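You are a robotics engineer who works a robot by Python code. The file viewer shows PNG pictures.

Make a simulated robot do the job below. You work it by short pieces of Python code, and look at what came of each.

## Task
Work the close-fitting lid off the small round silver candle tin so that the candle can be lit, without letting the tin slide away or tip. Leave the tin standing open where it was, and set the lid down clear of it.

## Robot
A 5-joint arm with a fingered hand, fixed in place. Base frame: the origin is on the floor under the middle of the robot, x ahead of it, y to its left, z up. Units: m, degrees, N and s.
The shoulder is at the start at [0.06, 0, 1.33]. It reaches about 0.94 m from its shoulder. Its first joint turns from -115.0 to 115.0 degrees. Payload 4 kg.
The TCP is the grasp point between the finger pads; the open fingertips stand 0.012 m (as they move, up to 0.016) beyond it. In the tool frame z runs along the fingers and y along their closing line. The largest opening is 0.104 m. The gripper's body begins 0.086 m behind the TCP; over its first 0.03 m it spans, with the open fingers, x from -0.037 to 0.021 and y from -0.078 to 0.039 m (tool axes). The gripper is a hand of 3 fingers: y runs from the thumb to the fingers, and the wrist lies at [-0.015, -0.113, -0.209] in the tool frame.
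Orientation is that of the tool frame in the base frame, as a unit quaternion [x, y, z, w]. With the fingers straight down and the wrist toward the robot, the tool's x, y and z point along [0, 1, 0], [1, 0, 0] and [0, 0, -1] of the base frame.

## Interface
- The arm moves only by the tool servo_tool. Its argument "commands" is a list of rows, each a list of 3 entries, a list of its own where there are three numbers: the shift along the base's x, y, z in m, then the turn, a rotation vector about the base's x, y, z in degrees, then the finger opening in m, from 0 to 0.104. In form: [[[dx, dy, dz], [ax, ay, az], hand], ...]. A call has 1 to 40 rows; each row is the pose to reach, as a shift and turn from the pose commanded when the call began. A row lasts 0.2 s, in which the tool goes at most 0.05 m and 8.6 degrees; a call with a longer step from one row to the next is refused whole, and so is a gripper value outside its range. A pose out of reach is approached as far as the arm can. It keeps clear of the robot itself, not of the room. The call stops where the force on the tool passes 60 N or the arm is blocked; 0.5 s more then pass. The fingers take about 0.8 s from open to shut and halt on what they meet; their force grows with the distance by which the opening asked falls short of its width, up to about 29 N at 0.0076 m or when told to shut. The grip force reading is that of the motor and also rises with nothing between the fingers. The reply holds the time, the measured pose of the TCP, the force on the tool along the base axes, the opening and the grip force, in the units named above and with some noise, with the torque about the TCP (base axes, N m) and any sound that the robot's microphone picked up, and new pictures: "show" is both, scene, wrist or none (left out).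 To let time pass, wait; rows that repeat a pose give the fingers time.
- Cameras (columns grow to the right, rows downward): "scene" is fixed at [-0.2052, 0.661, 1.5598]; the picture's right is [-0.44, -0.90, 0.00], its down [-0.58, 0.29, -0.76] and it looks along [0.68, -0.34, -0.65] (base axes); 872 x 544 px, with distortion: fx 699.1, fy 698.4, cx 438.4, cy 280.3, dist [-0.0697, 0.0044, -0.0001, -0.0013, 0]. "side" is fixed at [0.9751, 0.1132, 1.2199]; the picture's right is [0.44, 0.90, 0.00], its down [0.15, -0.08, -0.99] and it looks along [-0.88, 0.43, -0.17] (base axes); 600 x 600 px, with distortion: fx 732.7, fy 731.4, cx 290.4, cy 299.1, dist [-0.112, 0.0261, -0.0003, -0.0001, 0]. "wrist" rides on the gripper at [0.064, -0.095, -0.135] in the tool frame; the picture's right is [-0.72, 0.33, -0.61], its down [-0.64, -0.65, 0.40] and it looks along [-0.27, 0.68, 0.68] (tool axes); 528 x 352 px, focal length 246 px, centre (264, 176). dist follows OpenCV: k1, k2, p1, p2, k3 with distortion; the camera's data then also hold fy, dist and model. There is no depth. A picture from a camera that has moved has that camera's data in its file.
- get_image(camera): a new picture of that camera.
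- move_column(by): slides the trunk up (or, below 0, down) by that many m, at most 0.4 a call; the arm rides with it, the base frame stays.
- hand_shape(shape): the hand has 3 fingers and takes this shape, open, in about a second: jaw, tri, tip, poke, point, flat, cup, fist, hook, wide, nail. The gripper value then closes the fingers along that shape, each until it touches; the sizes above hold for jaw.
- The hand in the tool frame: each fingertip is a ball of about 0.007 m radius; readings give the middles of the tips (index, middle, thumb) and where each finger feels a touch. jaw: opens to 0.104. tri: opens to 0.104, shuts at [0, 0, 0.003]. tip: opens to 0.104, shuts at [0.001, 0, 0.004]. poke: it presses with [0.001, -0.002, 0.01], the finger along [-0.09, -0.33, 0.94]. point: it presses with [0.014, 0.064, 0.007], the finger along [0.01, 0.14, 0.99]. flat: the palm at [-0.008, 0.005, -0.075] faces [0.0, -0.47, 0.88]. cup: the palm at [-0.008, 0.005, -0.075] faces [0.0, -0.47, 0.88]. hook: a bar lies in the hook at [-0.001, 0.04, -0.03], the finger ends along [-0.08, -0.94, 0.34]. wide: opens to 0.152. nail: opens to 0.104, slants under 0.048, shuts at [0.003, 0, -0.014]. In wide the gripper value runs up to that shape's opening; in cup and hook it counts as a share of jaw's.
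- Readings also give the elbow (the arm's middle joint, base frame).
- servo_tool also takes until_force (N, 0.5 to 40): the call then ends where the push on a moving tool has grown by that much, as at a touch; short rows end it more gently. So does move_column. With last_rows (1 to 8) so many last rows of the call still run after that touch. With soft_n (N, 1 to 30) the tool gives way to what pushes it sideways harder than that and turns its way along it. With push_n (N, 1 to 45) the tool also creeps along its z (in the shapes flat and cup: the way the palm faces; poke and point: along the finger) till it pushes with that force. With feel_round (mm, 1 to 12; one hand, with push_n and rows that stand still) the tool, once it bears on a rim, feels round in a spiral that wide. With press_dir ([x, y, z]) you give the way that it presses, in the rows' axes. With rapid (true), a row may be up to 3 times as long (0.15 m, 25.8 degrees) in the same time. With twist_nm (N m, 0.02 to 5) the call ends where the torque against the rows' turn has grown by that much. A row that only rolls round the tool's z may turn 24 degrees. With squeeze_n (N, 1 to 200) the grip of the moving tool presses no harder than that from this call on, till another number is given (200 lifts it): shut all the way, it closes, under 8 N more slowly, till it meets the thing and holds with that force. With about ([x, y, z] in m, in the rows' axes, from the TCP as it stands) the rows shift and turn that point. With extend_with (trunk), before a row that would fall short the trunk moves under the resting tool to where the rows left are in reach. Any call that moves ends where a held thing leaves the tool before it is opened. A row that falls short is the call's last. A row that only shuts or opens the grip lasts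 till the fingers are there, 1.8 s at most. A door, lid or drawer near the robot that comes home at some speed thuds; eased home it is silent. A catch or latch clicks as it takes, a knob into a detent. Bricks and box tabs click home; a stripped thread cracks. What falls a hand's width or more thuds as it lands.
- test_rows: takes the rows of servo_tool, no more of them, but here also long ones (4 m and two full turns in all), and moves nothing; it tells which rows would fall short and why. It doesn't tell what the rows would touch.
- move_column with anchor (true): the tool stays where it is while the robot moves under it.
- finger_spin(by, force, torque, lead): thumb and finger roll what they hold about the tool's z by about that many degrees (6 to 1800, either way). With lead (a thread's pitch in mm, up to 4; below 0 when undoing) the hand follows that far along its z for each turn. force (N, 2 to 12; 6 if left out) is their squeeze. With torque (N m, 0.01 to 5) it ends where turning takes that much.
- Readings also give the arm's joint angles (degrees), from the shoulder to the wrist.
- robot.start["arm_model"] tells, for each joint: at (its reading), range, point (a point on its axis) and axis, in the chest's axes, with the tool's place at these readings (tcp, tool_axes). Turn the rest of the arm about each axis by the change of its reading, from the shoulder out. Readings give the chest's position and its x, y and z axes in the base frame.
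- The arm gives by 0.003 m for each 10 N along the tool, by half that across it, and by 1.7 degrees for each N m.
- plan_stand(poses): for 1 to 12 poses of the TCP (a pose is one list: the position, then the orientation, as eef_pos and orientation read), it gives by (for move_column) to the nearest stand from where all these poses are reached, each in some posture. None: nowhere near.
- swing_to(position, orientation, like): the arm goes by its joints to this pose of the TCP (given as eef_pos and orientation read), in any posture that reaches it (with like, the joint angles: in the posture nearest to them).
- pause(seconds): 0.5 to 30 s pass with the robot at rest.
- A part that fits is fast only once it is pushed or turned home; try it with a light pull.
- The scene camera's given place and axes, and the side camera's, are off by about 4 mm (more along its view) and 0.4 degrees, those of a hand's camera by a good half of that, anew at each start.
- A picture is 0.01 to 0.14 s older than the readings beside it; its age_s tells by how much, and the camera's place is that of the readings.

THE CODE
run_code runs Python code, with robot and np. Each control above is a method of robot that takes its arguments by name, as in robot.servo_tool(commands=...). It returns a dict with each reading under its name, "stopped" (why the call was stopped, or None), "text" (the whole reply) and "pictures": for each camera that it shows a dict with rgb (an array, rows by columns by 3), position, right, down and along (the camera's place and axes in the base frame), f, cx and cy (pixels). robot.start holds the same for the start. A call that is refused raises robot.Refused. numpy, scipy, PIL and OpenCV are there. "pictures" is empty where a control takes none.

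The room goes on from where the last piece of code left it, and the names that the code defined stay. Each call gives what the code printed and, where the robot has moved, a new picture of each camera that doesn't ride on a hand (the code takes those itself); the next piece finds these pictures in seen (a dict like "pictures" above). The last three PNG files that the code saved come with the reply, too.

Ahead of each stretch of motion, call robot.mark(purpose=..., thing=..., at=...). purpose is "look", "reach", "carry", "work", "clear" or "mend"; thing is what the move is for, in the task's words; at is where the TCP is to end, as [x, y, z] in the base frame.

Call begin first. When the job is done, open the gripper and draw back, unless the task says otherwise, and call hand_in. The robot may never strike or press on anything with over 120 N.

Request:
begin()

```text
The code runs in /workdir/runs/start0.
t: 0.0
eef_pos: [0.1118, 0.2848, 0.8899]
orientation: [0.872, -0.1, 0.035, -0.478]
force: [-0.2, -0.4, -0.5]
moment: [0.02, 0.01, -0.03]
finger_gap: 0.1035
gripper_force: 0.0
shape: jaw
fingertips: [[0.0064, 0.0577, 0.0035], [-0.0104, 0.0584, 0.0039], [0.0, -0.0596, 0.0029]]
joint angles: [96.9, 143.1, 0.0, 143.2, 0.0, -85.9, 5.5]
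elbow: [0.0392, -0.1737, 1.0346]
trunk travel left (down, up): [-0.843, 0.147]
chest position: [-0.0002, -0.0006, 1.3292]
chest axes: [[1.0, 0.0, 0.0], [0.0, 1.0, -0.0001], [0.0, 0.0001, 1.0]]
at 0 s; pictures: scene, side
```

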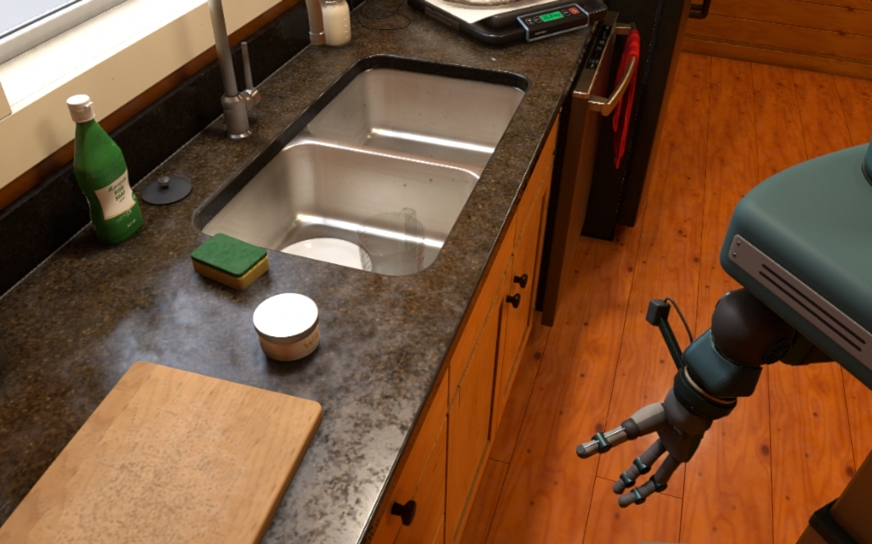

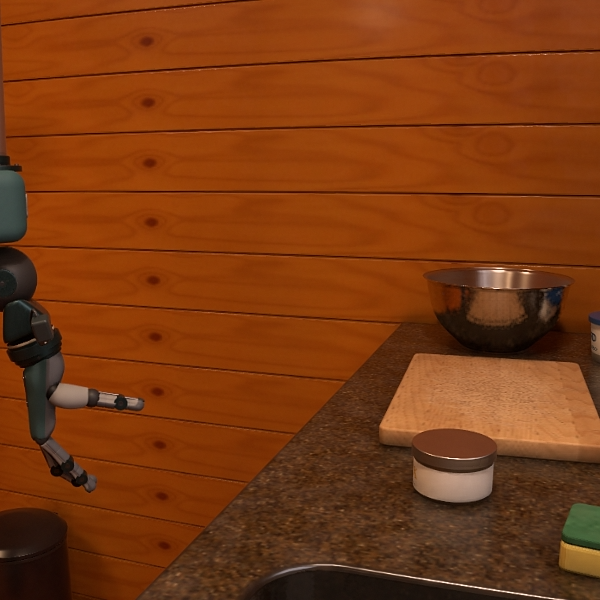

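```python
import pprint, cv2
from PIL import Image
s=robot.start
for k,v in s.items():
    if k!='pictures': print(k, pprint.pformat(v) if k!='text' else '')
for k,p in s['pictures'].items():
    print(k,{a:b for a,b in p.items() if a!='rgb'})
def crop(p,x0,y0,x1,y1,sc,name):
    im=Image.fromarray(p['rgb']).crop((x0,y0,x1,y1)).resize(((x1-x0)*sc,(y1-y0)*sc),Image.BICUBIC); im.save(name)
crop(s['pictures']['scene'],236,276,336,376,9,'a.png')
crop(s['pictures']['side'],400,415,510,515,9,'b.png')
w=robot.get_image(camera='wrist')
print(w.keys())
```

```text
stopped None
text 
t 0.0
eef_pos [0.1118, 0.2848, 0.8899]
orientation [0.872, -0.1, 0.035, -0.478]
force [-0.2, -0.4, -0.5]
moment [0.02, 0.01, -0.03]
finger_gap 0.1035
gripper_force 0.0
shape 'jaw'
fingertips [[0.0064, 0.0577, 0.0035], [-0.0104, 0.0584, 0.0039], [0.0, -0.0596, 0.0029]]
joint angles [96.9, 143.1, 0.0, 143.2, 0.0, -85.9, 5.5]
elbow [0.0392, -0.1737, 1.0346]
trunk travel left (down, up) [-0.843, 0.147]
chest position [-0.0002, -0.0006, 1.3292]
chest axes [[1.0, 0.0, 0.0], [0.0, 1.0, -0.0001], [0.0, 0.0001, 1.0]]
arm_model {'at': [96.94, 143.08, 0.0, 143.18, 0.0, -85.89, 5.47],
 'axis': [[0.0, 0.0001, -1.0],
          [0.9927, -0.1208, 0.0],
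          [0.0, 0.0, 0.0],
          [0.9927, -0.1208, 0.0],
          [0.0, 0.0, 0.0],
          [0.9927, -0.1208, 0.0],
          [0.042, 0.3457, -0.9374]],
 'point': [[0.06, -0.0001, -0.0999],
           [0.06, -0.0001, 0.0001],
           [0.0526, -0.0608, -0.0813],
           [0.039, -0.1728, -0.2937],
           [0.0534, -0.0542, -0.2978],
           [0.0814, 0.1756, -0.2302],
           [0.0843, 0.1998, -0.2959]],
 'range': [[-112.0, 112.0],
           [-18.0, 155.0],
           [0.0, 0.0],
           [2.0, 147.0],
           [0.0, 0.0],
           [-115.0, 115.0],
           [-172.0, 172.0]],
 'slides': [False, False, False, False, False, False, False],
 'tcp': [0.1134, 0.2861, -0.4392],
 'tool_axes': [[0.9774, -0.209, -0.0332],
               [-0.1403, -0.5225, -0.841],
               [0.1584, 0.8266, -0.54]]}
scene {'position': array([-0.2052,  0.661 ,  1.5598]), 'right': array([-0.4438, -0.8961,  0.    ]), 'down': array([-0.5813,  0.2879, -0.761 ]), 'along': array([ 0.682 , -0.3378, -0.6487]), 'f': 699.1, 'cx': 438.4, 'cy': 280.3, 'fy': 698.4, 'dist': array([-0.0697,  0.0044, -0.0001, -0.0013,  0.    ]), 'model': 'radial', 'age_s': 0.08}
wrist {'position': array([0.1702, 0.2099, 1.0418]), 'right': array([-0.8449, -0.5287,  0.0811]), 'down': array([-0.4721,  0.8082,  0.3519]), 'along': array([-0.2516,  0.2591, -0.9325]), 'f': 246.0, 'cx': 264.0, 'cy': 176.0, 'age_s': 0.105}
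side {'position': array([0.9751, 0.1132, 1.2199]), 'right': array([0.4414, 0.8973, 0.    ]), 'down': array([ 0.1536, -0.0756, -0.9852]), 'along': array([-0.8841,  0.4349, -0.1712]), 'f': 732.7, 'cx': 290.4, 'cy': 299.1, 'fy': 731.4, 'dist': array([-1.12e-01,  2.61e-02, -3.00e-04, -1.00e-04,  0.00e+00]), 'model': 'radial', 'age_s': 0.095}
dict_keys(['stopped', 'text', 'taken', 'pictures'])
at 0 s; pictures: a.png, b.png
```

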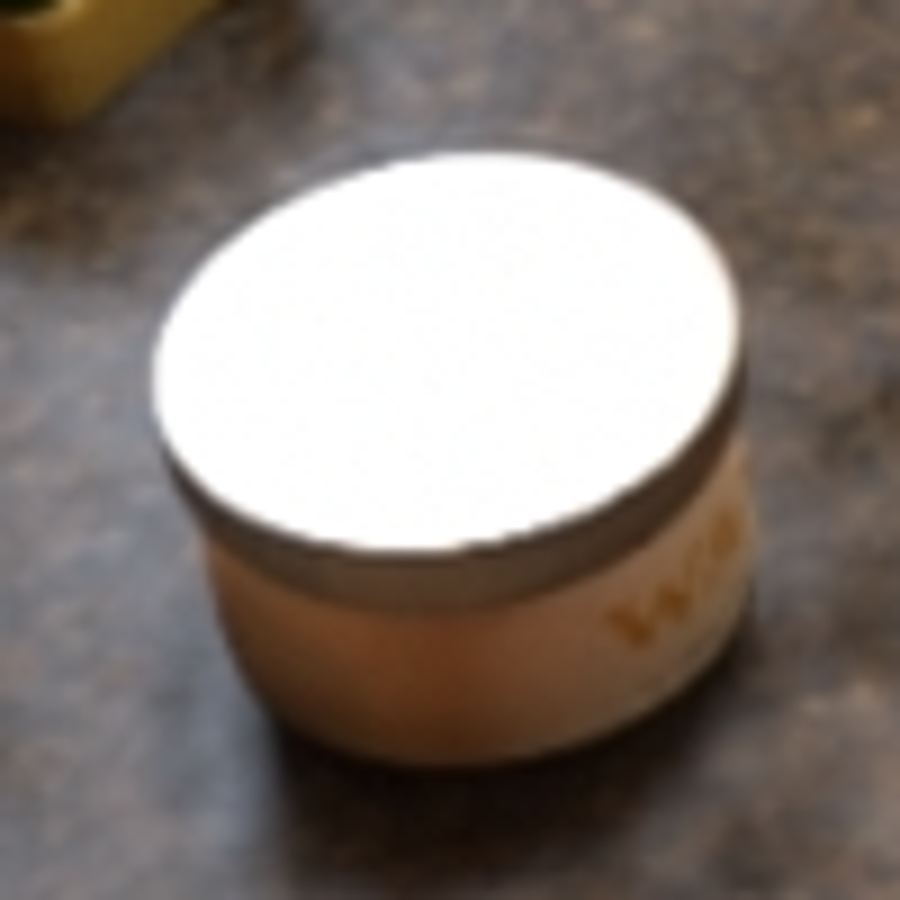

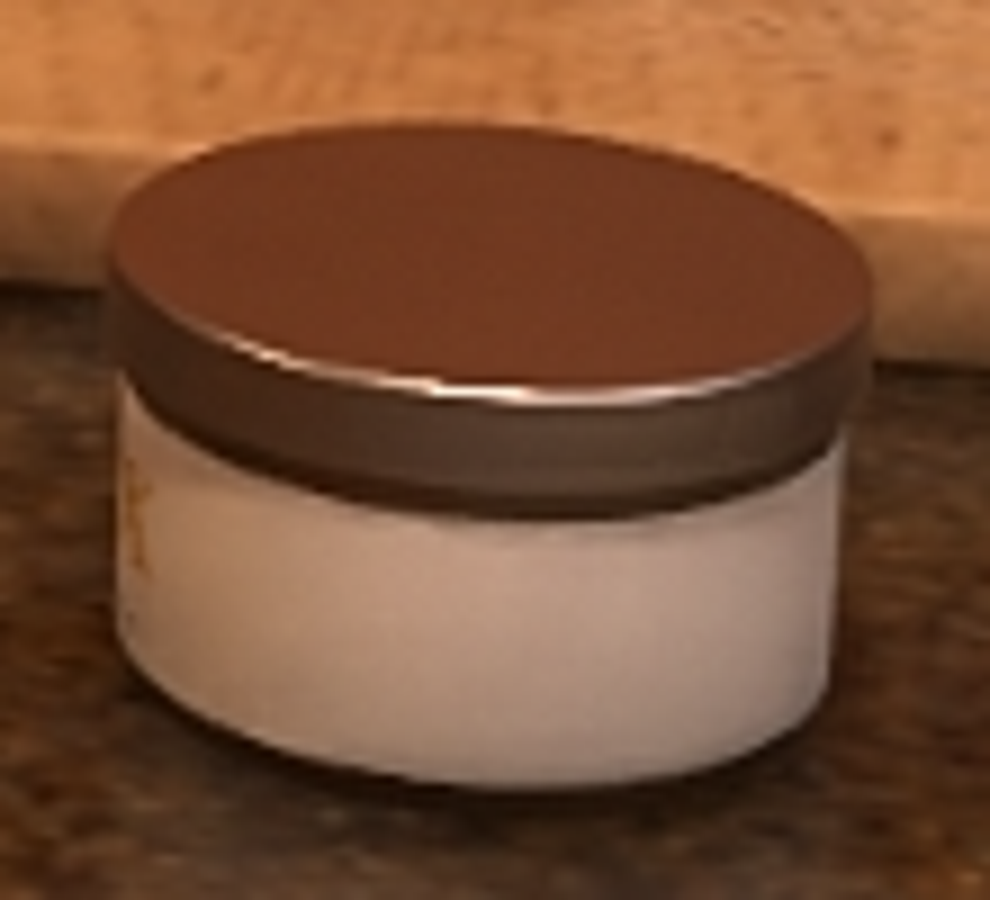

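```python
from scipy.optimize import least_squares
from scipy.spatial.transform import Rotation as R
P=s['pictures']
def proj(p,X):
    X=np.atleast_2d(X)-p['position']
    x=X@p['right']/(X@p['along']); y=X@p['down']/(X@p['along'])
    if 'dist' in p:
        k1,k2,p1,p2,k3=p['dist']; r2=x*x+y*y; c=1+k1*r2+k2*r2**2+k3*r2**3
        x,y=x*c+2*p1*x*y+p2*(r2+2*x*x), y*c+p1*(r2+2*y*y)+2*p2*x*y
    return np.c_[p['f']*x+p['cx'],p.get('fy',p['f'])*y+p['cy']]
def ray(p,u,v):
    K=np.array([[p['f'],0,p['cx']],[0,p.get('fy',p['f']),p['cy']],[0,0,1.]])
    n=cv2.undistortPoints(np.array([[[u,v]]],float),K,np.array(p.get('dist',np.zeros(5)),float))[0,0]
    d=n[0]*p['right']+n[1]*p['down']+p['along']; return d/np.linalg.norm(d)
def onz(p,u,v,z):
    d=ray(p,u,v); return p['position']+d*(z-p['position'][2])/d[2]
def tri(l):
    A=np.zeros((3,3));b=np.zeros(3)
    for p,u,v in l:
        d=ray(p,u,v);M=np.eye(3)-np.outer(d,d);A+=M;b+=M@p['position']
    X=np.linalg.solve(A,b);return X,[proj(p,X)[0]-[u,v] for p,u,v in l]
sc=lambda pts:np.array(pts)/9+[236,276]-0.5
sd=lambda pts:np.array(pts)/9+[400,415]-0.5
top_sc=sc([(155,380),(200,272),(300,198),(400,162),(490,152),(600,170),(690,220),(738,320),(700,415),(600,492),(500,535),(400,549),(300,533),(200,478)])
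top_sd=sd([(108,245),(160,175),(280,131),(420,120),(600,139),(760,190),(850,245),(872,290),(800,358),(700,388),(560,398),(400,380),(260,350),(160,305)])
bot_sc=sc([(240,665),(300,728),(400,764),(500,764),(600,738),(700,675),(745,620)])
bot_sd=sd([(125,650),(200,715),(350,768),(520,790),(680,776),(790,730),(825,690)])
sk_sc=sc([(250,565),(330,600),(430,614),(550,598),(650,545),(720,470)])
sk_sd=sd([(130,385),(220,450),(400,503),(570,520),(720,503),(820,455)])
th=np.linspace(0,2*np.pi,1500)
def circ(c,r): return np.c_[c[0]+r*np.cos(th),c[1]+r*np.sin(th),np.full_like(th,c[2])]
def dist(p,c,r,pts):
    q=proj(p,circ(c,r)); return np.array([np.min(np.linalg.norm(q-a,axis=1)) for a in pts])
X,e=tri([(P['scene'],*top_sc.mean(0)),(P['side'],*top_sd.mean(0))]);print(X,e)
for a,b in[(top_sc,top_sd),(sk_sc,sk_sd),(bot_sc,bot_sd)]:
    f=lambda x:np.r_[dist(P['scene'],x[:3],x[3],a),dist(P['side'],x[:3],x[3],b)]
    r=least_squares(f,np.r_[X-[0,0,0 if a is top_sc else 0.012 if a is sk_sc else 0.04],0.035],x_scale=0.001,diff_step=1e-4);print(r.x,np.sqrt(np.mean(r.fun**2)))
Image.fromarray(w['pictures']['wrist']['rgb']).save('w.png')
```

```text
[0.44830002 0.54971662 0.96247171] [array([0.73036948, 0.20455161]), array([ 0.86553514, -0.34749207])]
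[0.44812649 0.54916542 0.96359112 0.04004612] 0.77027844950433
[0.44779191 0.54901766 0.94949812 0.03842893] 0.3897916270118974
[0.44756786 0.54925031 0.91916187 0.03812692] 0.43281911849349697
at 0 s; pictures: w.png
```

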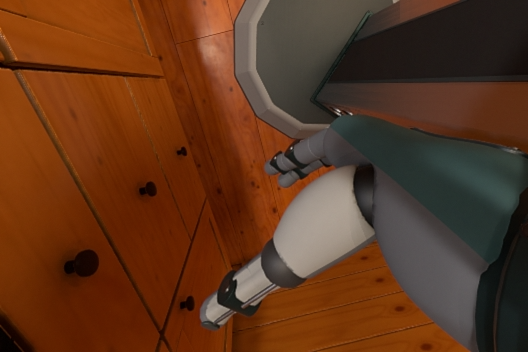

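```python
am=s['arm_model']; chest=np.array(s['chest position'])
AX=np.array(am['axis']);PT=np.array(am['point']);Q0=np.array(am['at']);T0=np.array(am['tcp']);R0=np.array(am['tool_axes']).T
R0=R.from_matrix(R0).as_matrix()
def fk(q,chest=chest,pts=False):
    Rm=np.eye(3);t=np.zeros(3);out=[]
    for i in range(7):
        out.append(Rm@PT[i]+t+chest)
        if np.linalg.norm(AX[i])<.5: continue
        Ri=R.from_rotvec(AX[i]/np.linalg.norm(AX[i])*np.radians(q[i]-Q0[i])).as_matrix()
        t=t+Rm@(PT[i]-Ri@PT[i]);Rm=Rm@Ri
    if pts: return Rm@T0+t+chest,Rm@R0,np.array(out)
    return Rm@T0+t+chest,Rm@R0
IDX=[0,1,3,5,6]
def full(x):
    q=np.zeros(7);q[IDX]=x;return q
def ik_down(p,x0=(-55,70,70,0,0),chest=chest,zdir=(0,0,-1)):
    def f(x):
        t,Rm=fk(full(x),chest);return np.r_[(t-p)*100,(Rm[:,2]-zdir)*10]
    r=least_squares(f,x0);return full(r.x),r.cost
C=np.array([0.448,0.549,0.9636])
np.set_printoptions(precision=4,suppress=True,linewidth=150)
for z in(1.06,1.02,0.96):
    q,c=ik_down(np.r_[C[:2],z]);t,Rm,pp=fk(q,pts=True);print(q,c,t,R.from_matrix(Rm).as_quat());print(Rm.T)
qa,_=ik_down(np.r_[C[:2],1.05])
for a in np.linspace(0,1,11):
    q=Q0+(qa-Q0)*a;t,Rm,pp=fk(q,pts=True);print(round(a,1),t,'elbow',pp[3],'wrist',pp[5])
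for uv in[(365,540),(440,372),(555,115),(140,362),(320,405),(265,540),(240,290),(270,270),(195,268),(120,243),(238,137),(420,272),(200,225)]:
    print(uv,onz(P['scene'],*uv,0.918))
t,Rm=fk(qa)
print(robot.plan_stand(poses=[list(t)+list(R.from_matrix(Rm).as_quat())]))
rv=(R.from_matrix(Rm)*R.from_quat(s['orientation']).inv()).as_rotvec(degrees=True)
print(robot.test_rows(commands=[[list(t-s['eef_pos']),list(rv),0.104]]))
```

```text
[-53.4785  52.5981   0.      84.9553   0.       5.4454  -0.0094] 1.6720482823761467e-21 [0.448 0.549 1.06 ] [ 0.3133  0.9497 -0.      0.    ]
[[-0.8037  0.595  -0.    ]
 [ 0.595   0.8037 -0.    ]
 [ 0.     -0.     -1.    ]]
[-53.4783  57.431    0.      83.3706   0.       2.1972  -0.0094] 3.535015676266174e-24 [0.448 0.549 1.02 ] [0.3133 0.9497 0.     0.    ]
[[-0.8037  0.595  -0.    ]
 [ 0.595   0.8037  0.    ]
 [ 0.      0.     -1.    ]]
[-53.4779  65.2863   0.      79.4412   0.      -1.7288  -0.0094] 1.672072752186959e-27 [0.448 0.549 0.96 ] [0.3133 0.9497 0.     0.    ]
[[-0.8037  0.595   0.    ]
 [ 0.595   0.8037  0.    ]
 [ 0.      0.     -1.    ]]
0.0 [0.1132 0.2855 0.89  ] elbow [ 0.0388 -0.1734  1.0355] wrist [0.0812 0.175  1.099 ]
0.1 [0.0453 0.2299 0.8186] elbow [ 0.0905 -0.216   1.0661] wrist [0.0404 0.136  1.0379]
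0.2 [0.0168 0.1451 0.7577] elbow [ 0.1603 -0.2358  1.103 ] wrist [0.028  0.0737 0.985 ]
0.3 [0.0397 0.0532 0.7123] elbow [ 0.2377 -0.2268  1.1455] wrist [0.0551 0.0053 0.9455]
0.4 [ 0.1137 -0.0196  0.6869] elbow [ 0.3104 -0.1879  1.1924] wrist [ 0.1225 -0.0475  0.9236]
0.5 [ 0.2258 -0.0487  0.6849] elbow [ 0.3666 -0.1229  1.2426] wrist [ 0.2197 -0.0644  0.9229]
0.6 [ 0.3516 -0.0183  0.7086] elbow [ 0.3972 -0.0402  1.2949] wrist [ 0.3263 -0.0319  0.9455]
0.7 [0.4612 0.0746 0.7586] elbow [0.3971 0.0488 1.3481] wrist [0.4171 0.0518 0.992 ]
0.8 [0.5254 0.218  0.8341] elbow [0.3662 0.1319 1.4008] wrist [0.4675 0.1758 1.0616]
0.9 [0.5234 0.3871 0.9325] elbow [0.3094 0.1974 1.4518] wrist [0.4608 0.3176 1.152 ]
1.0 [0.448 0.549 1.05 ] elbow [0.2359 0.237  1.4998] wrist [0.3926 0.4488 1.2593]
(365, 540) [0.1454 0.5685 0.918 ]
(440, 372) [0.313  0.4021 0.918 ]
(555, 115) [ 0.8189 -0.1036  0.918 ]
(140, 362) [0.4939 0.7335 0.918 ]
(320, 405) [0.3288 0.5515 0.918 ]
(265, 540) [0.1888 0.6581 0.918 ]
(240, 290) [0.5739 0.5848 0.918 ]
(270, 270) [0.5981 0.5346 0.918 ]
(195, 268) [0.6515 0.632  0.918 ]
(120, 243) [0.7649 0.7245 0.918 ]
(238, 137) [1.0101 0.48   0.918 ]
(420, 272) [0.4977 0.3423 0.918 ]
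(200, 225) [0.7562 0.6032 0.918 ]
{'stopped': None, 'text': 'by: 0.0', 'by': 0.0, 'pictures': {}}
{'stopped': None, 'text': "would fall short: row 1 (row 1: the arm would meet the robot's body; short by 0.45 m and 157.0 degrees; another posture of the arm reaches the last pose; with extend_with the robot looks for a place from which the rows are in reach)\nfingertips at the last pose, as now bent (base frame): [[0.479, 0.601, 1.048], [0.493, 0.591, 1.047], [0.414, 0.503, 1.049]]", 'would fall short': "row 1 (row 1: the arm would meet the robot's body; short by 0.45 m and 157.0 degrees; another posture of the arm reaches the last pose; with extend_with the robot looks for a place from which the rows are in reach)", 'fingertips at the last pose, as now bent (base frame)': [[0.479, 0.601, 1.048], [0.493, 0.591, 1.047], [0.414, 0.503, 1.049]], 'pictures': {}}
at 0 s; pictures: scene, side
```

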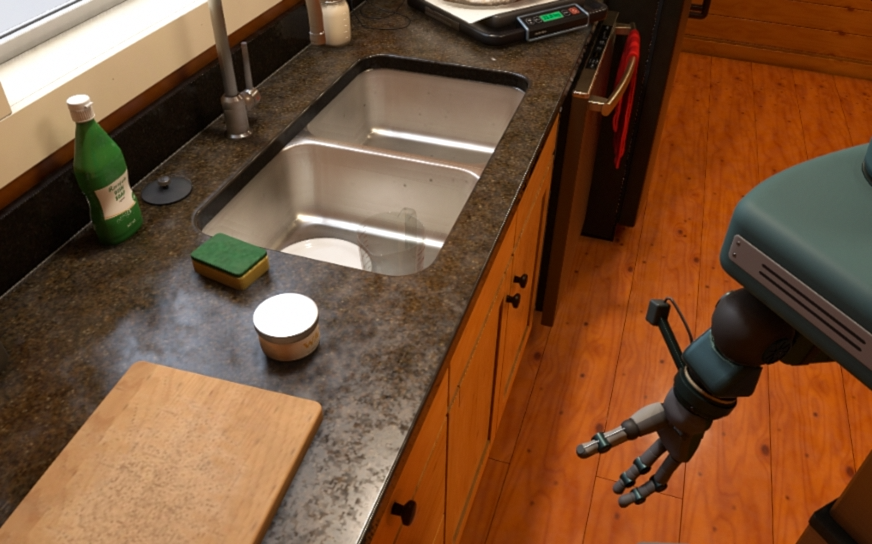

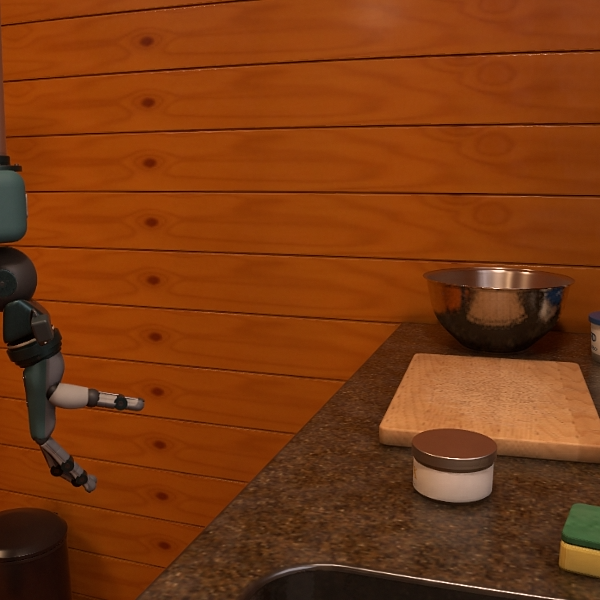

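```python
from scipy.interpolate import PchipInterpolator, CubicSpline
qa,_=ik_down(np.r_[C[:2],1.015])
W=np.array([Q0[IDX],[88,118,143,-68,4],[55,85,141,-54,3],[5,53,133,-35,1],[-38,41,112,-10,0],[-51.5,47.5,92,4,0],qa[IDX]])
sp=CubicSpline([0,1,2,3,4,4.7,5.2],W,bc_type='natural')
u=np.linspace(0,5.2,800);poses=[fk(full(sp(a)),pts=True) for a in u]
cost=np.r_[0,np.cumsum([max(np.linalg.norm(b[0]-a[0])/0.046,np.degrees(R.from_matrix(b[1]@a[1].T).magnitude())/8.0) for a,b in zip(poses[:-1],poses[1:])])]
print(cost[-1])
wts=np.r_[0.4,0.75,np.ones(int(np.ceil(cost[-1]-2.3))),0.7,0.45];cs=np.cumsum(wts)*cost[-1]/wts.sum()
us=np.interp(cs,cost,u)
p0=np.array(s['eef_pos']);Rs=R.from_quat(s['orientation'])
tb,Rb=fk(Q0)
rows=[]
for i,a in enumerate(us):
    q=full(sp(a));t,Rm,pp=fk(q,pts=True)
    k=max(0,1-i/6)
    t2=t+(p0-tb)*k
    rows.append([list(t2-p0),list((R.from_matrix(Rm)*Rs.inv()).as_rotvec(degrees=True)),0.104])
    tips=np.array([t+Rm@v for v in ([0,.07,.01],[0,-.07,.01],[.064,-.095,-.135])])
    print(i,q[IDX].round(0),t.round(3),'edge',((0.715-tips[:,0]-tips[:,1])/1.414).min().round(3),'minz',tips[:,2].min().round(3),'cam',tips[2].round(2),'wr',pp[5].round(2))
print(len(rows));print(robot.test_rows(commands=rows)['text'])
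```

```text
30.997339908324168
0 [ 96. 140. 143. -83.   5.] [0.109 0.271 0.88 ] edge 0.197 minz 0.816 cam [0.16 0.2  1.03] wr [0.08 0.16 1.09]
1 [ 95. 134. 143. -79.   5.] [0.1   0.243 0.862] edge 0.223 minz 0.799 cam [0.16 0.17 1.01] wr [0.07 0.14 1.07]
2 [ 93. 127. 143. -73.   4.] [0.088 0.204 0.843] edge 0.26 minz 0.78 cam [0.15 0.14 1.  ] wr [0.07 0.1  1.06]
3 [ 89. 120. 143. -69.   4.] [0.076 0.163 0.827] edge 0.298 minz 0.767 cam [0.14 0.11 0.98] wr [0.06 0.07 1.05]
4 [ 85. 114. 143. -66.   4.] [0.067 0.12  0.815] edge 0.336 minz 0.757 cam [0.13 0.08 0.98] wr [0.06 0.04 1.04]
5 [ 80. 108. 143. -63.   4.] [0.064 0.075 0.807] edge 0.371 minz 0.751 cam [0.13 0.06 0.97] wr [0.06 0.01 1.04]
6 [ 74. 102. 142. -61.   4.] [0.069 0.03  0.802] edge 0.389 minz 0.749 cam [0.14 0.03 0.97] wr [ 0.07 -0.02  1.04]
7 [ 68.  96. 142. -59.   3.] [ 0.083 -0.013  0.801] edge 0.4 minz 0.752 cam [0.15 0.   0.97] wr [ 0.08 -0.05  1.04]
8 [ 61.  90. 142. -56.   3.] [ 0.107 -0.052  0.804] edge 0.404 minz 0.758 cam [ 0.16 -0.02  0.97] wr [ 0.1  -0.07  1.04]
9 [ 55.  85. 141. -54.   3.] [ 0.139 -0.083  0.811] edge 0.401 minz 0.768 cam [ 0.18 -0.03  0.98] wr [ 0.13 -0.09  1.05]
10 [ 48.  80. 140. -52.   3.] [ 0.177 -0.105  0.82 ] edge 0.39 minz 0.782 cam [ 0.21 -0.04  0.98] wr [ 0.16 -0.11  1.06]
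11 [ 41.  75. 140. -49.   2.] [ 0.219 -0.117  0.833] edge 0.372 minz 0.797 cam [ 0.23 -0.05  0.99] wr [ 0.19 -0.11  1.07]
12 [ 34.  70. 139. -47.   2.] [ 0.262 -0.119  0.847] edge 0.35 minz 0.814 cam [ 0.26 -0.04  1.01] wr [ 0.22 -0.11  1.08]
13 [ 28.  66. 138. -44.   2.] [ 0.304 -0.112  0.862] edge 0.324 minz 0.833 cam [ 0.29 -0.03  1.02] wr [ 0.25 -0.1   1.09]
14 [ 22.  62. 137. -42.   2.] [ 0.344 -0.097  0.878] edge 0.295 minz 0.851 cam [ 0.31 -0.02  1.03] wr [ 0.28 -0.09  1.11]
15 [ 16.  59. 136. -40.   1.] [ 0.381 -0.074  0.894] edge 0.258 minz 0.87 cam [0.34 0.   1.05] wr [ 0.31 -0.07  1.12]
16 [ 10.  55. 134. -37.   1.] [ 0.413 -0.046  0.91 ] edge 0.209 minz 0.889 cam [0.35 0.03 1.06] wr [ 0.33 -0.05  1.14]
17 [  4.  53. 133. -35.   1.] [ 0.44  -0.014  0.926] edge 0.161 minz 0.907 cam [0.37 0.06 1.07] wr [ 0.35 -0.02  1.15]
18 [ -1.  50. 131. -32.   1.] [0.463 0.023 0.942] edge 0.114 minz 0.924 cam [0.38 0.09 1.09] wr [0.37 0.01 1.16]
19 [ -6.  48. 130. -30.   1.] [0.48  0.062 0.957] edge 0.069 minz 0.941 cam [0.39 0.12 1.1 ] wr [0.39 0.04 1.18]
20 [-11.  46. 128. -27.   0.] [0.493 0.103 0.972] edge 0.027 minz 0.958 cam [0.4  0.15 1.11] wr [0.4  0.07 1.19]
21 [-16.  45. 126. -25.   0.] [0.502 0.145 0.987] edge -0.013 minz 0.973 cam [0.4  0.18 1.13] wr [0.41 0.1  1.2 ]
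22 [-21.  43. 123. -22.   0.] [0.506 0.188 1.001] edge -0.049 minz 0.989 cam [0.4  0.22 1.14] wr [0.41 0.14 1.21]
23 [-26.  42. 121. -19.   0.] [0.507 0.231 1.015] edge -0.082 minz 1.003 cam [0.4  0.25 1.15] wr [0.42 0.17 1.23]
24 [-30.  42. 118. -16.   0.] [0.504 0.275 1.028] edge -0.112 minz 1.018 cam [0.39 0.28 1.16] wr [0.42 0.21 1.24]
25 [-34.  41. 115. -13.   0.] [0.498 0.318 1.042] edge -0.14 minz 1.031 cam [0.38 0.32 1.18] wr [0.41 0.24 1.25]
26 [-39.  41. 112. -10.  -0.] [0.49  0.361 1.054] edge -0.165 minz 1.044 cam [0.38 0.35 1.19] wr [0.41 0.28 1.26]
27 [-42.  41. 107.  -6.  -0.] [0.479 0.404 1.066] edge -0.189 minz 1.056 cam [0.37 0.39 1.2 ] wr [0.41 0.32 1.28]
28 [-46.  43. 102.  -2.  -0.] [0.468 0.446 1.076] edge -0.211 minz 1.066 cam [0.36 0.42 1.21] wr [0.4  0.35 1.29]
29 [-50.  45.  96.   2.  -0.] [0.456 0.49  1.081] edge -0.233 minz 1.07 cam [0.35 0.46 1.22] wr [0.39 0.39 1.29]
30 [-53.  50.  89.   4.   0.] [0.448 0.53  1.063] edge -0.255 minz 1.053 cam [0.34 0.49 1.2 ] wr [0.39 0.43 1.27]
31 [-53.  55.  85.   3.  -0.] [0.447 0.544 1.035] edge -0.265 minz 1.025 cam [0.34 0.51 1.17] wr [0.39 0.44 1.24]
32 [-53.  58.  83.   2.  -0.] [0.448 0.549 1.015] edge -0.269 minz 1.005 cam [0.34 0.51 1.15] wr [0.39 0.45 1.22]
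33
every row is in reach
fingertips at the last pose, as now bent (base frame): [[0.479, 0.601, 1.013], [0.493, 0.591, 1.012], [0.414, 0.503, 1.014]]
at 0 s; pictures: scene, side
```

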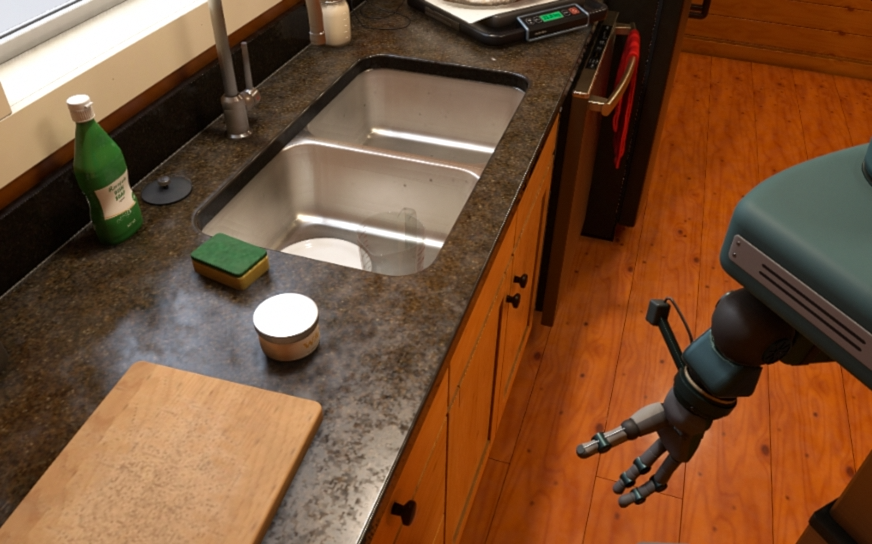

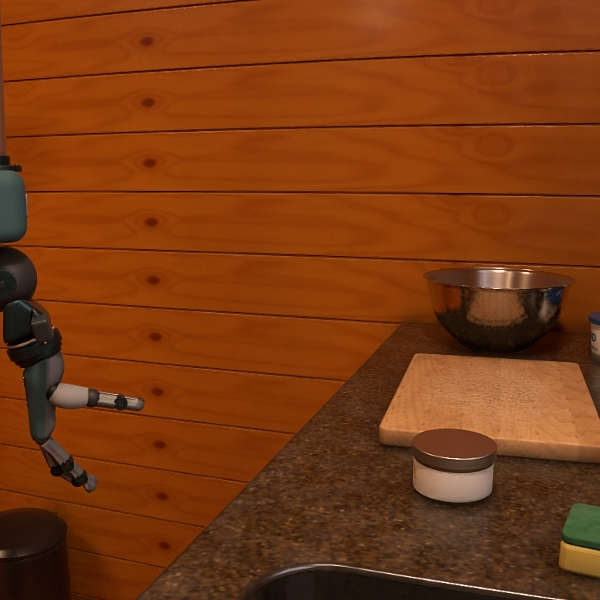

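```python
qa,_=ik_down(np.r_[C[:2],1.005])
W=np.array([Q0[IDX],[88,118,143,-68,4],[56,83,142,-54,3],[8,47,135,-34,1],[-36,41,115,-11,0],[-51,51,92,1,0],qa[IDX]])
sp=CubicSpline([0,1,2,3,4,4.7,5.2],W,bc_type='natural')
u=np.linspace(0,5.2,800);poses=[fk(full(sp(a)),pts=True) for a in u]
cost=np.r_[0,np.cumsum([max(np.linalg.norm(b[0]-a[0])/0.046,np.degrees(R.from_matrix(b[1]@a[1].T).magnitude())/8.0) for a,b in zip(poses[:-1],poses[1:])])]
wts=np.r_[0.4,0.75,np.ones(int(np.ceil(cost[-1]-2.3))),0.7,0.45];cs=np.cumsum(wts)*cost[-1]/wts.sum()
us=np.interp(cs,cost,u);rows=[];clr=[]
for i,a in enumerate(us):
    q=full(sp(a));t,Rm,pp=fk(q,pts=True)
    t2=t+(p0-tb)*max(0,1-i/6)
    rows.append([list(t2-p0),list((R.from_matrix(Rm)*Rs.inv()).as_rotvec(degrees=True)),0.104])
    tips=np.array([t+Rm@v for v in ([0,.07,.01],[0,-.07,.01])])
    clr.append(np.maximum((0.715-tips[:,0]-tips[:,1])/1.414,tips[:,2]-0.918).min())
txt=robot.test_rows(commands=rows)['text'];print(len(rows),min(clr),txt)
def show(r):
    print({k:v for k,v in r.items() if k not in('pictures','text','chest axes','elbow','trunk travel left (down, up)')})
if txt.startswith('every row') and min(clr)>0.06:
    robot.mark(purpose='reach',thing='lid of the candle tin',at=[0.448,0.549,1.005])
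    r=robot.servo_tool(commands=rows,show='wrist');show(r)
    Image.fromarray(r['pictures']['wrist']['rgb']).resize((1056,704),Image.BICUBIC).save('w.png')
```

```text
33 0.06497237390624067 every row is in reach
fingertips at the last pose, as now bent (base frame): [[0.479, 0.601, 1.003], [0.493, 0.591, 1.002], [0.414, 0.503, 1.004]]
{'stopped': None, 't': 7.1, 'eef_pos': [0.4496, 0.5533, 1.0059], 'orientation': [0.314, 0.949, -0.002, -0.002], 'force': [0.2, -0.3, 0.2], 'moment': [-0.01, 0.0, -0.02], 'finger_gap': 0.1035, 'gripper_force': 0.0, 'shape': 'jaw', 'fingertips': [[0.0064, 0.0577, 0.0035], [-0.0104, 0.0584, 0.0039], [0.0, -0.0596, 0.0029]], 'joint angles': [-53.5, 59.7, 0.0, 81.6, 0.0, 1.8, 0.2], "joints allow a turn about the tool's z of": [0.0, 0.0], 'chest position': [0.0005, 0.0004, 1.3317]}
at 7 s; pictures: scene, side, w.png
```

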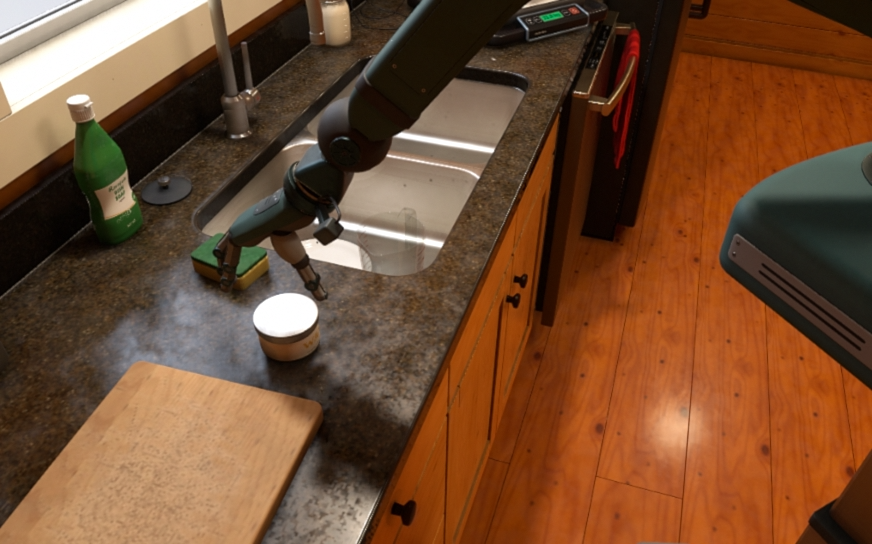

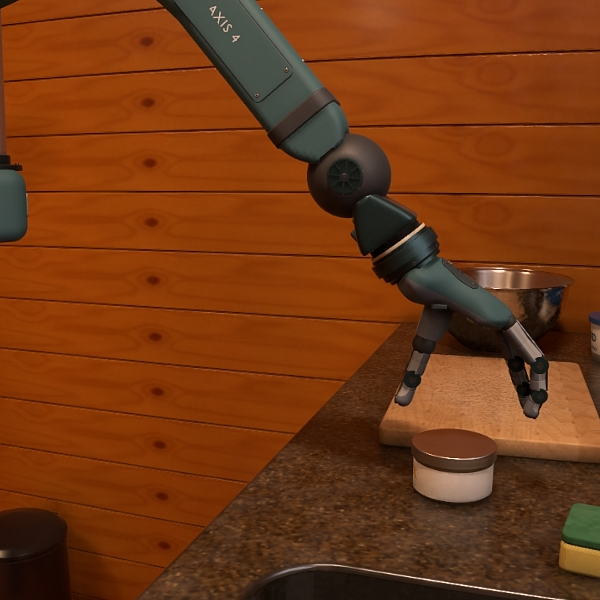

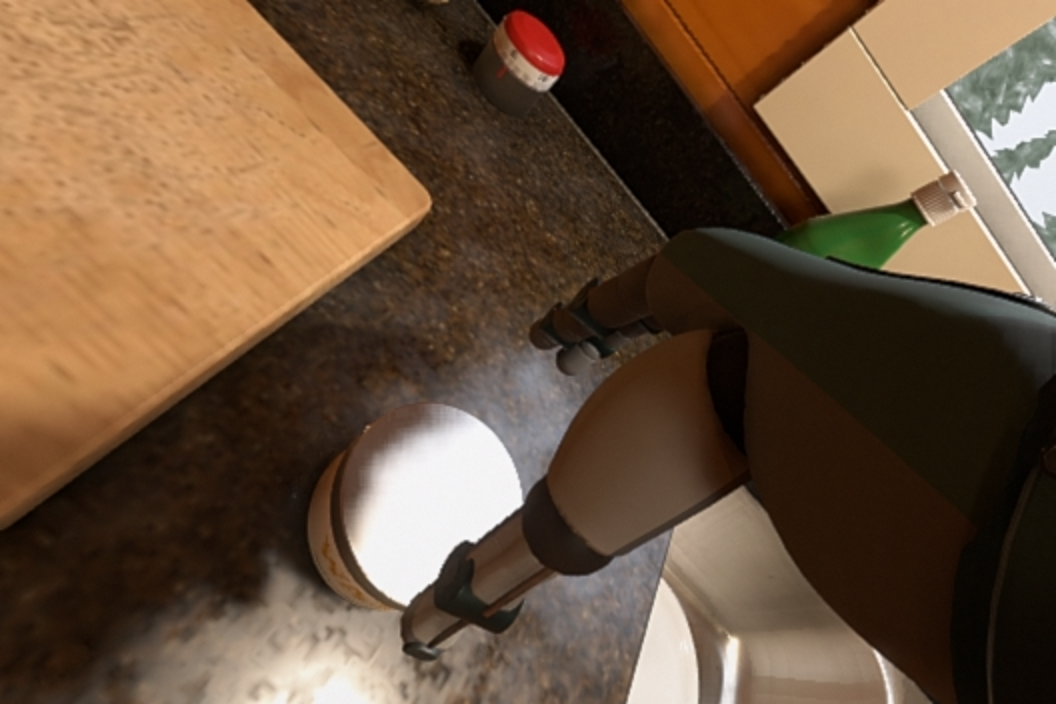

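```python
from PIL import ImageDraw
def state():
    return robot.pause(seconds=0.5)
def pic(c): return robot.get_image(camera=c)['pictures'][c]
def tipsw(r):
    return np.array(r['eef_pos'])+R.from_quat(r['orientation']).apply(r['fingertips'])
def ov(p,box,scl,name,pts=(),curves=(),gain=1.0):
    x0,y0,x1,y1=box
    a=(255*(p['rgb']/255.)**(1/gain)).astype(np.uint8)
    im=Image.fromarray(a).crop(box).resize(((x1-x0)*scl,(y1-y0)*scl),Image.BICUBIC);d=ImageDraw.Draw(im)
    for X in pts:
        q=(proj(p,X)[0]+0.5-[x0,y0])*scl;rr=0.007*p['f']/((X-p['position'])@p['along'])*scl
        d.ellipse([q[0]-rr,q[1]-rr,q[0]+rr,q[1]+rr],outline=(0,255,0))
    for cv in curves:
        q=(proj(p,cv[::25])+0.5-[x0,y0])*scl
        for a in q:d.ellipse([a[0]-1,a[1]-1,a[0]+1,a[1]+1],fill=(0,120,255))
    if name: im.save(name)
    return im
g=robot.get_image(camera='wrist');print(g['taken'],g['text'])
pw=g['pictures']['wrist'];print({a:b for a,b in pw.items() if a!='rgb'})
tw=tipsw(r);print(tw)
cv=[circ(C,0.040),circ([C[0],C[1],0.919],0.038)]
ov(seen['scene'],(200,230,350,370),7,'a.png',tw,cv,1.6)
ov(seen['side'],(375,340,565,510),6,'b.png',tw,cv,1.4)
ov(pw,(140,130,320,345),5,'w.png',tw,cv,1.4)
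```

```text
taken
{'position': array([0.3419, 0.5138, 1.1436]), 'right': array([ 0.7747, -0.1672,  0.6099]), 'down': array([ 0.1233, -0.9061, -0.4049]), 'along': array([ 0.6203,  0.3888, -0.6813]), 'f': 246.0, 'cx': 264.0, 'cy': 176.0, 'age_s': 0.076}
[[0.4789 0.6034 1.0021]
 [0.4928 0.594  1.0017]
 [0.414  0.5055 1.0033]]
at 7 s; pictures: a.png, b.png, w.png
```

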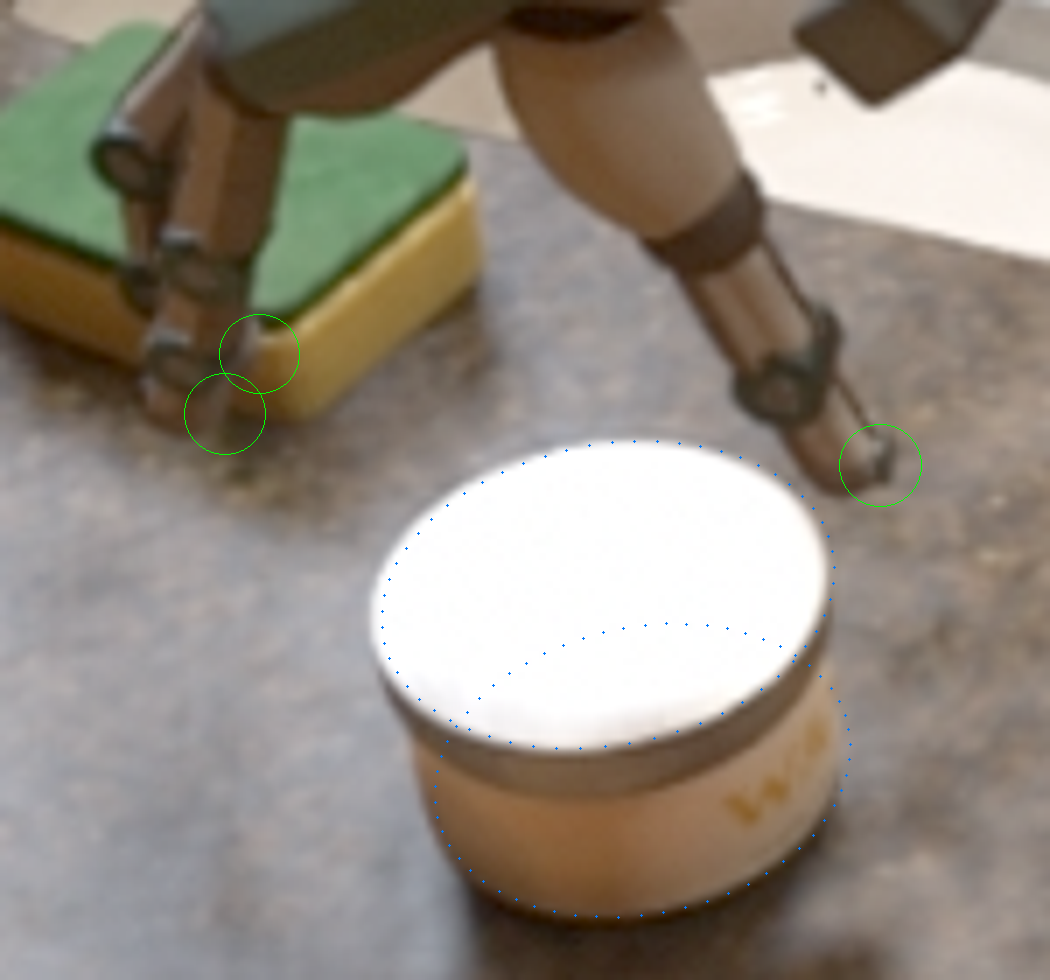

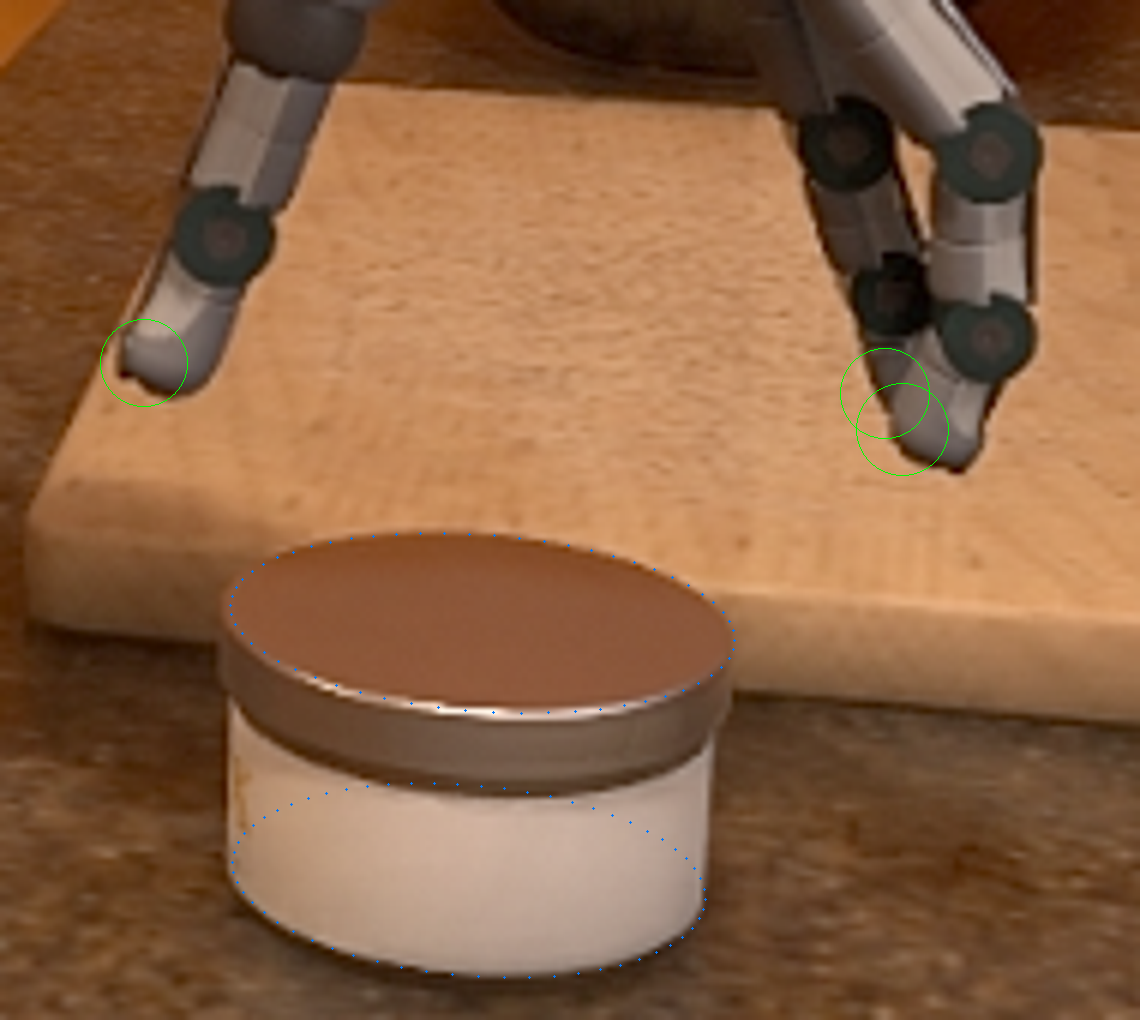

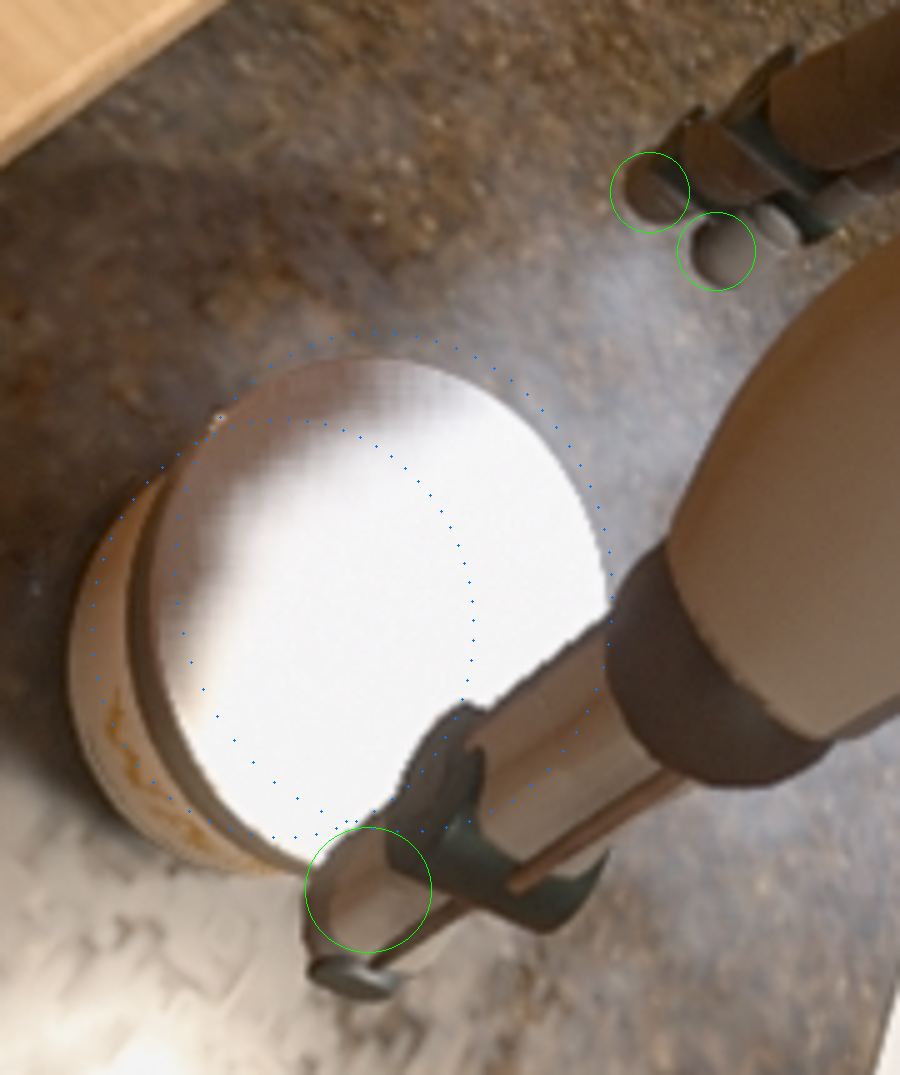

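```python
wv=lambda pts:np.array(pts)/5+[140,130]-0.5
top_w=wv([(370,357),(290,374),(215,432),(165,520),(152,620),(175,720),(230,810),(290,855),(450,375),(530,432),(580,505),(606,590)])
bot_w=wv([(150,485),(95,560),(68,660),(85,750),(140,830),(210,868)])
tip_sc=np.array([(185,398),(225,335),(845,458)])/7+[200,230]-0.5
tip_sd=np.array([(918,395),(937,425),(175,355)])/6+[375,340]-0.5
tip_w=wv([(657,192),(722,252),(362,900)])
def adj(p,x):
    q=dict(p);Rr=R.from_rotvec(x[:3]*np.radians(0.3))
    for k in('right','down','along'):q[k]=Rr.apply(p[k])
    q['position']=p['position']+x[3:6]*0.003;return q
def f(x):
    c=x[:3];a=adj(P['scene'],x[6:12]);b=adj(P['side'],x[12:18]);ww=adj(pw,x[18:24]*0.6)
    cb=np.r_[c[:2],x[4]]
    return np.r_[dist(a,c,x[3],top_sc)/.7,dist(b,c,x[3],top_sd)/.7,dist(ww,c,x[3],top_w)/.7,dist(a,cb,x[5],bot_sc),dist(b,cb,x[5],bot_sd),dist(ww,cb,x[5],bot_w),
      (proj(a,tw)-tip_sc).ravel()/1.2,(proj(b,tw)-tip_sd).ravel()/1.2,(proj(ww,tw)-tip_w).ravel()/1.5,x[6:]]
res=least_squares(f,np.r_[C-[.003,.004,0],0.04,0.919,0.038,np.zeros(18)],x_scale=np.r_[np.ones(6)*.001,np.ones(18)])
print(res.x,np.sqrt(np.mean(res.fun**2)))
XF=res.x
print(fk(np.array(r['joint angles']),np.array(r['chest position']))[0])
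```

```text
[ 0.4449  0.5445  0.9628  0.0401  0.9186  0.0384 -0.9425  0.417  -0.3785 -0.5283 -0.5599 -0.2742  0.1533 -0.3558  0.887  -0.4632 -0.4108 -0.1061
 -0.1589  0.3878  0.176   0.4637  0.531  -0.9176] 0.44976156688979424
[0.4503 0.5528 1.0079]
at 7 s; pictures: none, as the robot has not moved
```

```python
C=XF[:3].copy();ZT=XF[4]
qg,_=ik_down(C);_,Rg=fk(qg);ex,ey=Rg[:,0],Rg[:,1]
G=np.r_[(C+0.0012*ex+0.0005*ey)[:2],0.9605]
cur=np.array(r['eef_pos']);d=G-cur
rv=(R.from_matrix(fk(ik_down(G)[0])[1])*R.from_quat(r['orientation']).inv()).as_rotvec(degrees=True);print(G,d,rv)
rows=[[[d[0]*a,d[1]*a,d[2]*b],list(rv*a),o] for a,b,o in[(0.6,0.2,0.104),(1,0.5,0.102),(1,0.8,0.099),(1,1,0.096)]]
robot.mark(purpose='reach',thing='lid of the candle tin',at=list(G))
r=robot.servo_tool(commands=rows,show='none');show(r)
SC=adj(P['scene'],XF[6:12]);SD=adj(P['side'],XF[12:18])
def views(r,tag='',cv=None):
    a=dict(SC,rgb=pic('scene')['rgb']);b=dict(SD,rgb=pic('side')['rgb']);ww=adj(pic('wrist'),XF[18:24]*0.6)
    cv=[circ(C,0.040),circ([C[0],C[1],ZT],0.0384)] if cv is None else cv
    tw=tipsw(r)
    ov(a,(215,250,355,380),7,'a.png',tw,cv,1.6);ov(b,(375,370,545,520),6,'b.png',tw,cv,1.4);ov(ww,(140,110,360,350),4,'w.png',tw,cv,1.4)
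    return a,b,ww
v=views(r);print((np.array(r['eef_pos'])-G)@Rg)
```

```text
[0.4443 0.5456 0.9605] [-0.0053 -0.0077 -0.0454] [ 0.1461 -0.2895  0.1862]
{'stopped': None, 't': 8.4, 'eef_pos': [0.4434, 0.5444, 0.9611], 'orientation': [0.312, 0.95, 0.001, 0.002], 'force': [0.4, 0.0, 0.1], 'moment': [0.02, -0.01, 0.05], 'finger_gap': 0.0972, 'gripper_force': 0.0, 'shape': 'jaw', 'fingertips': [[0.0056, 0.0554, 0.0035], [-0.0104, 0.0543, 0.0045], [-0.0004, -0.0559, 0.0033]], 'joint angles': [-53.5, 64.5, 0.0, 81.6, 0.0, -3.3, -0.2], "joints allow a turn about the tool's z of": [0.0, 0.0], 'chest position': [0.0005, 0.0003, 1.3317]}
[-0.     -0.0015 -0.0006]
at 8 s; pictures: scene, side, a.png, b.png, w.png
```

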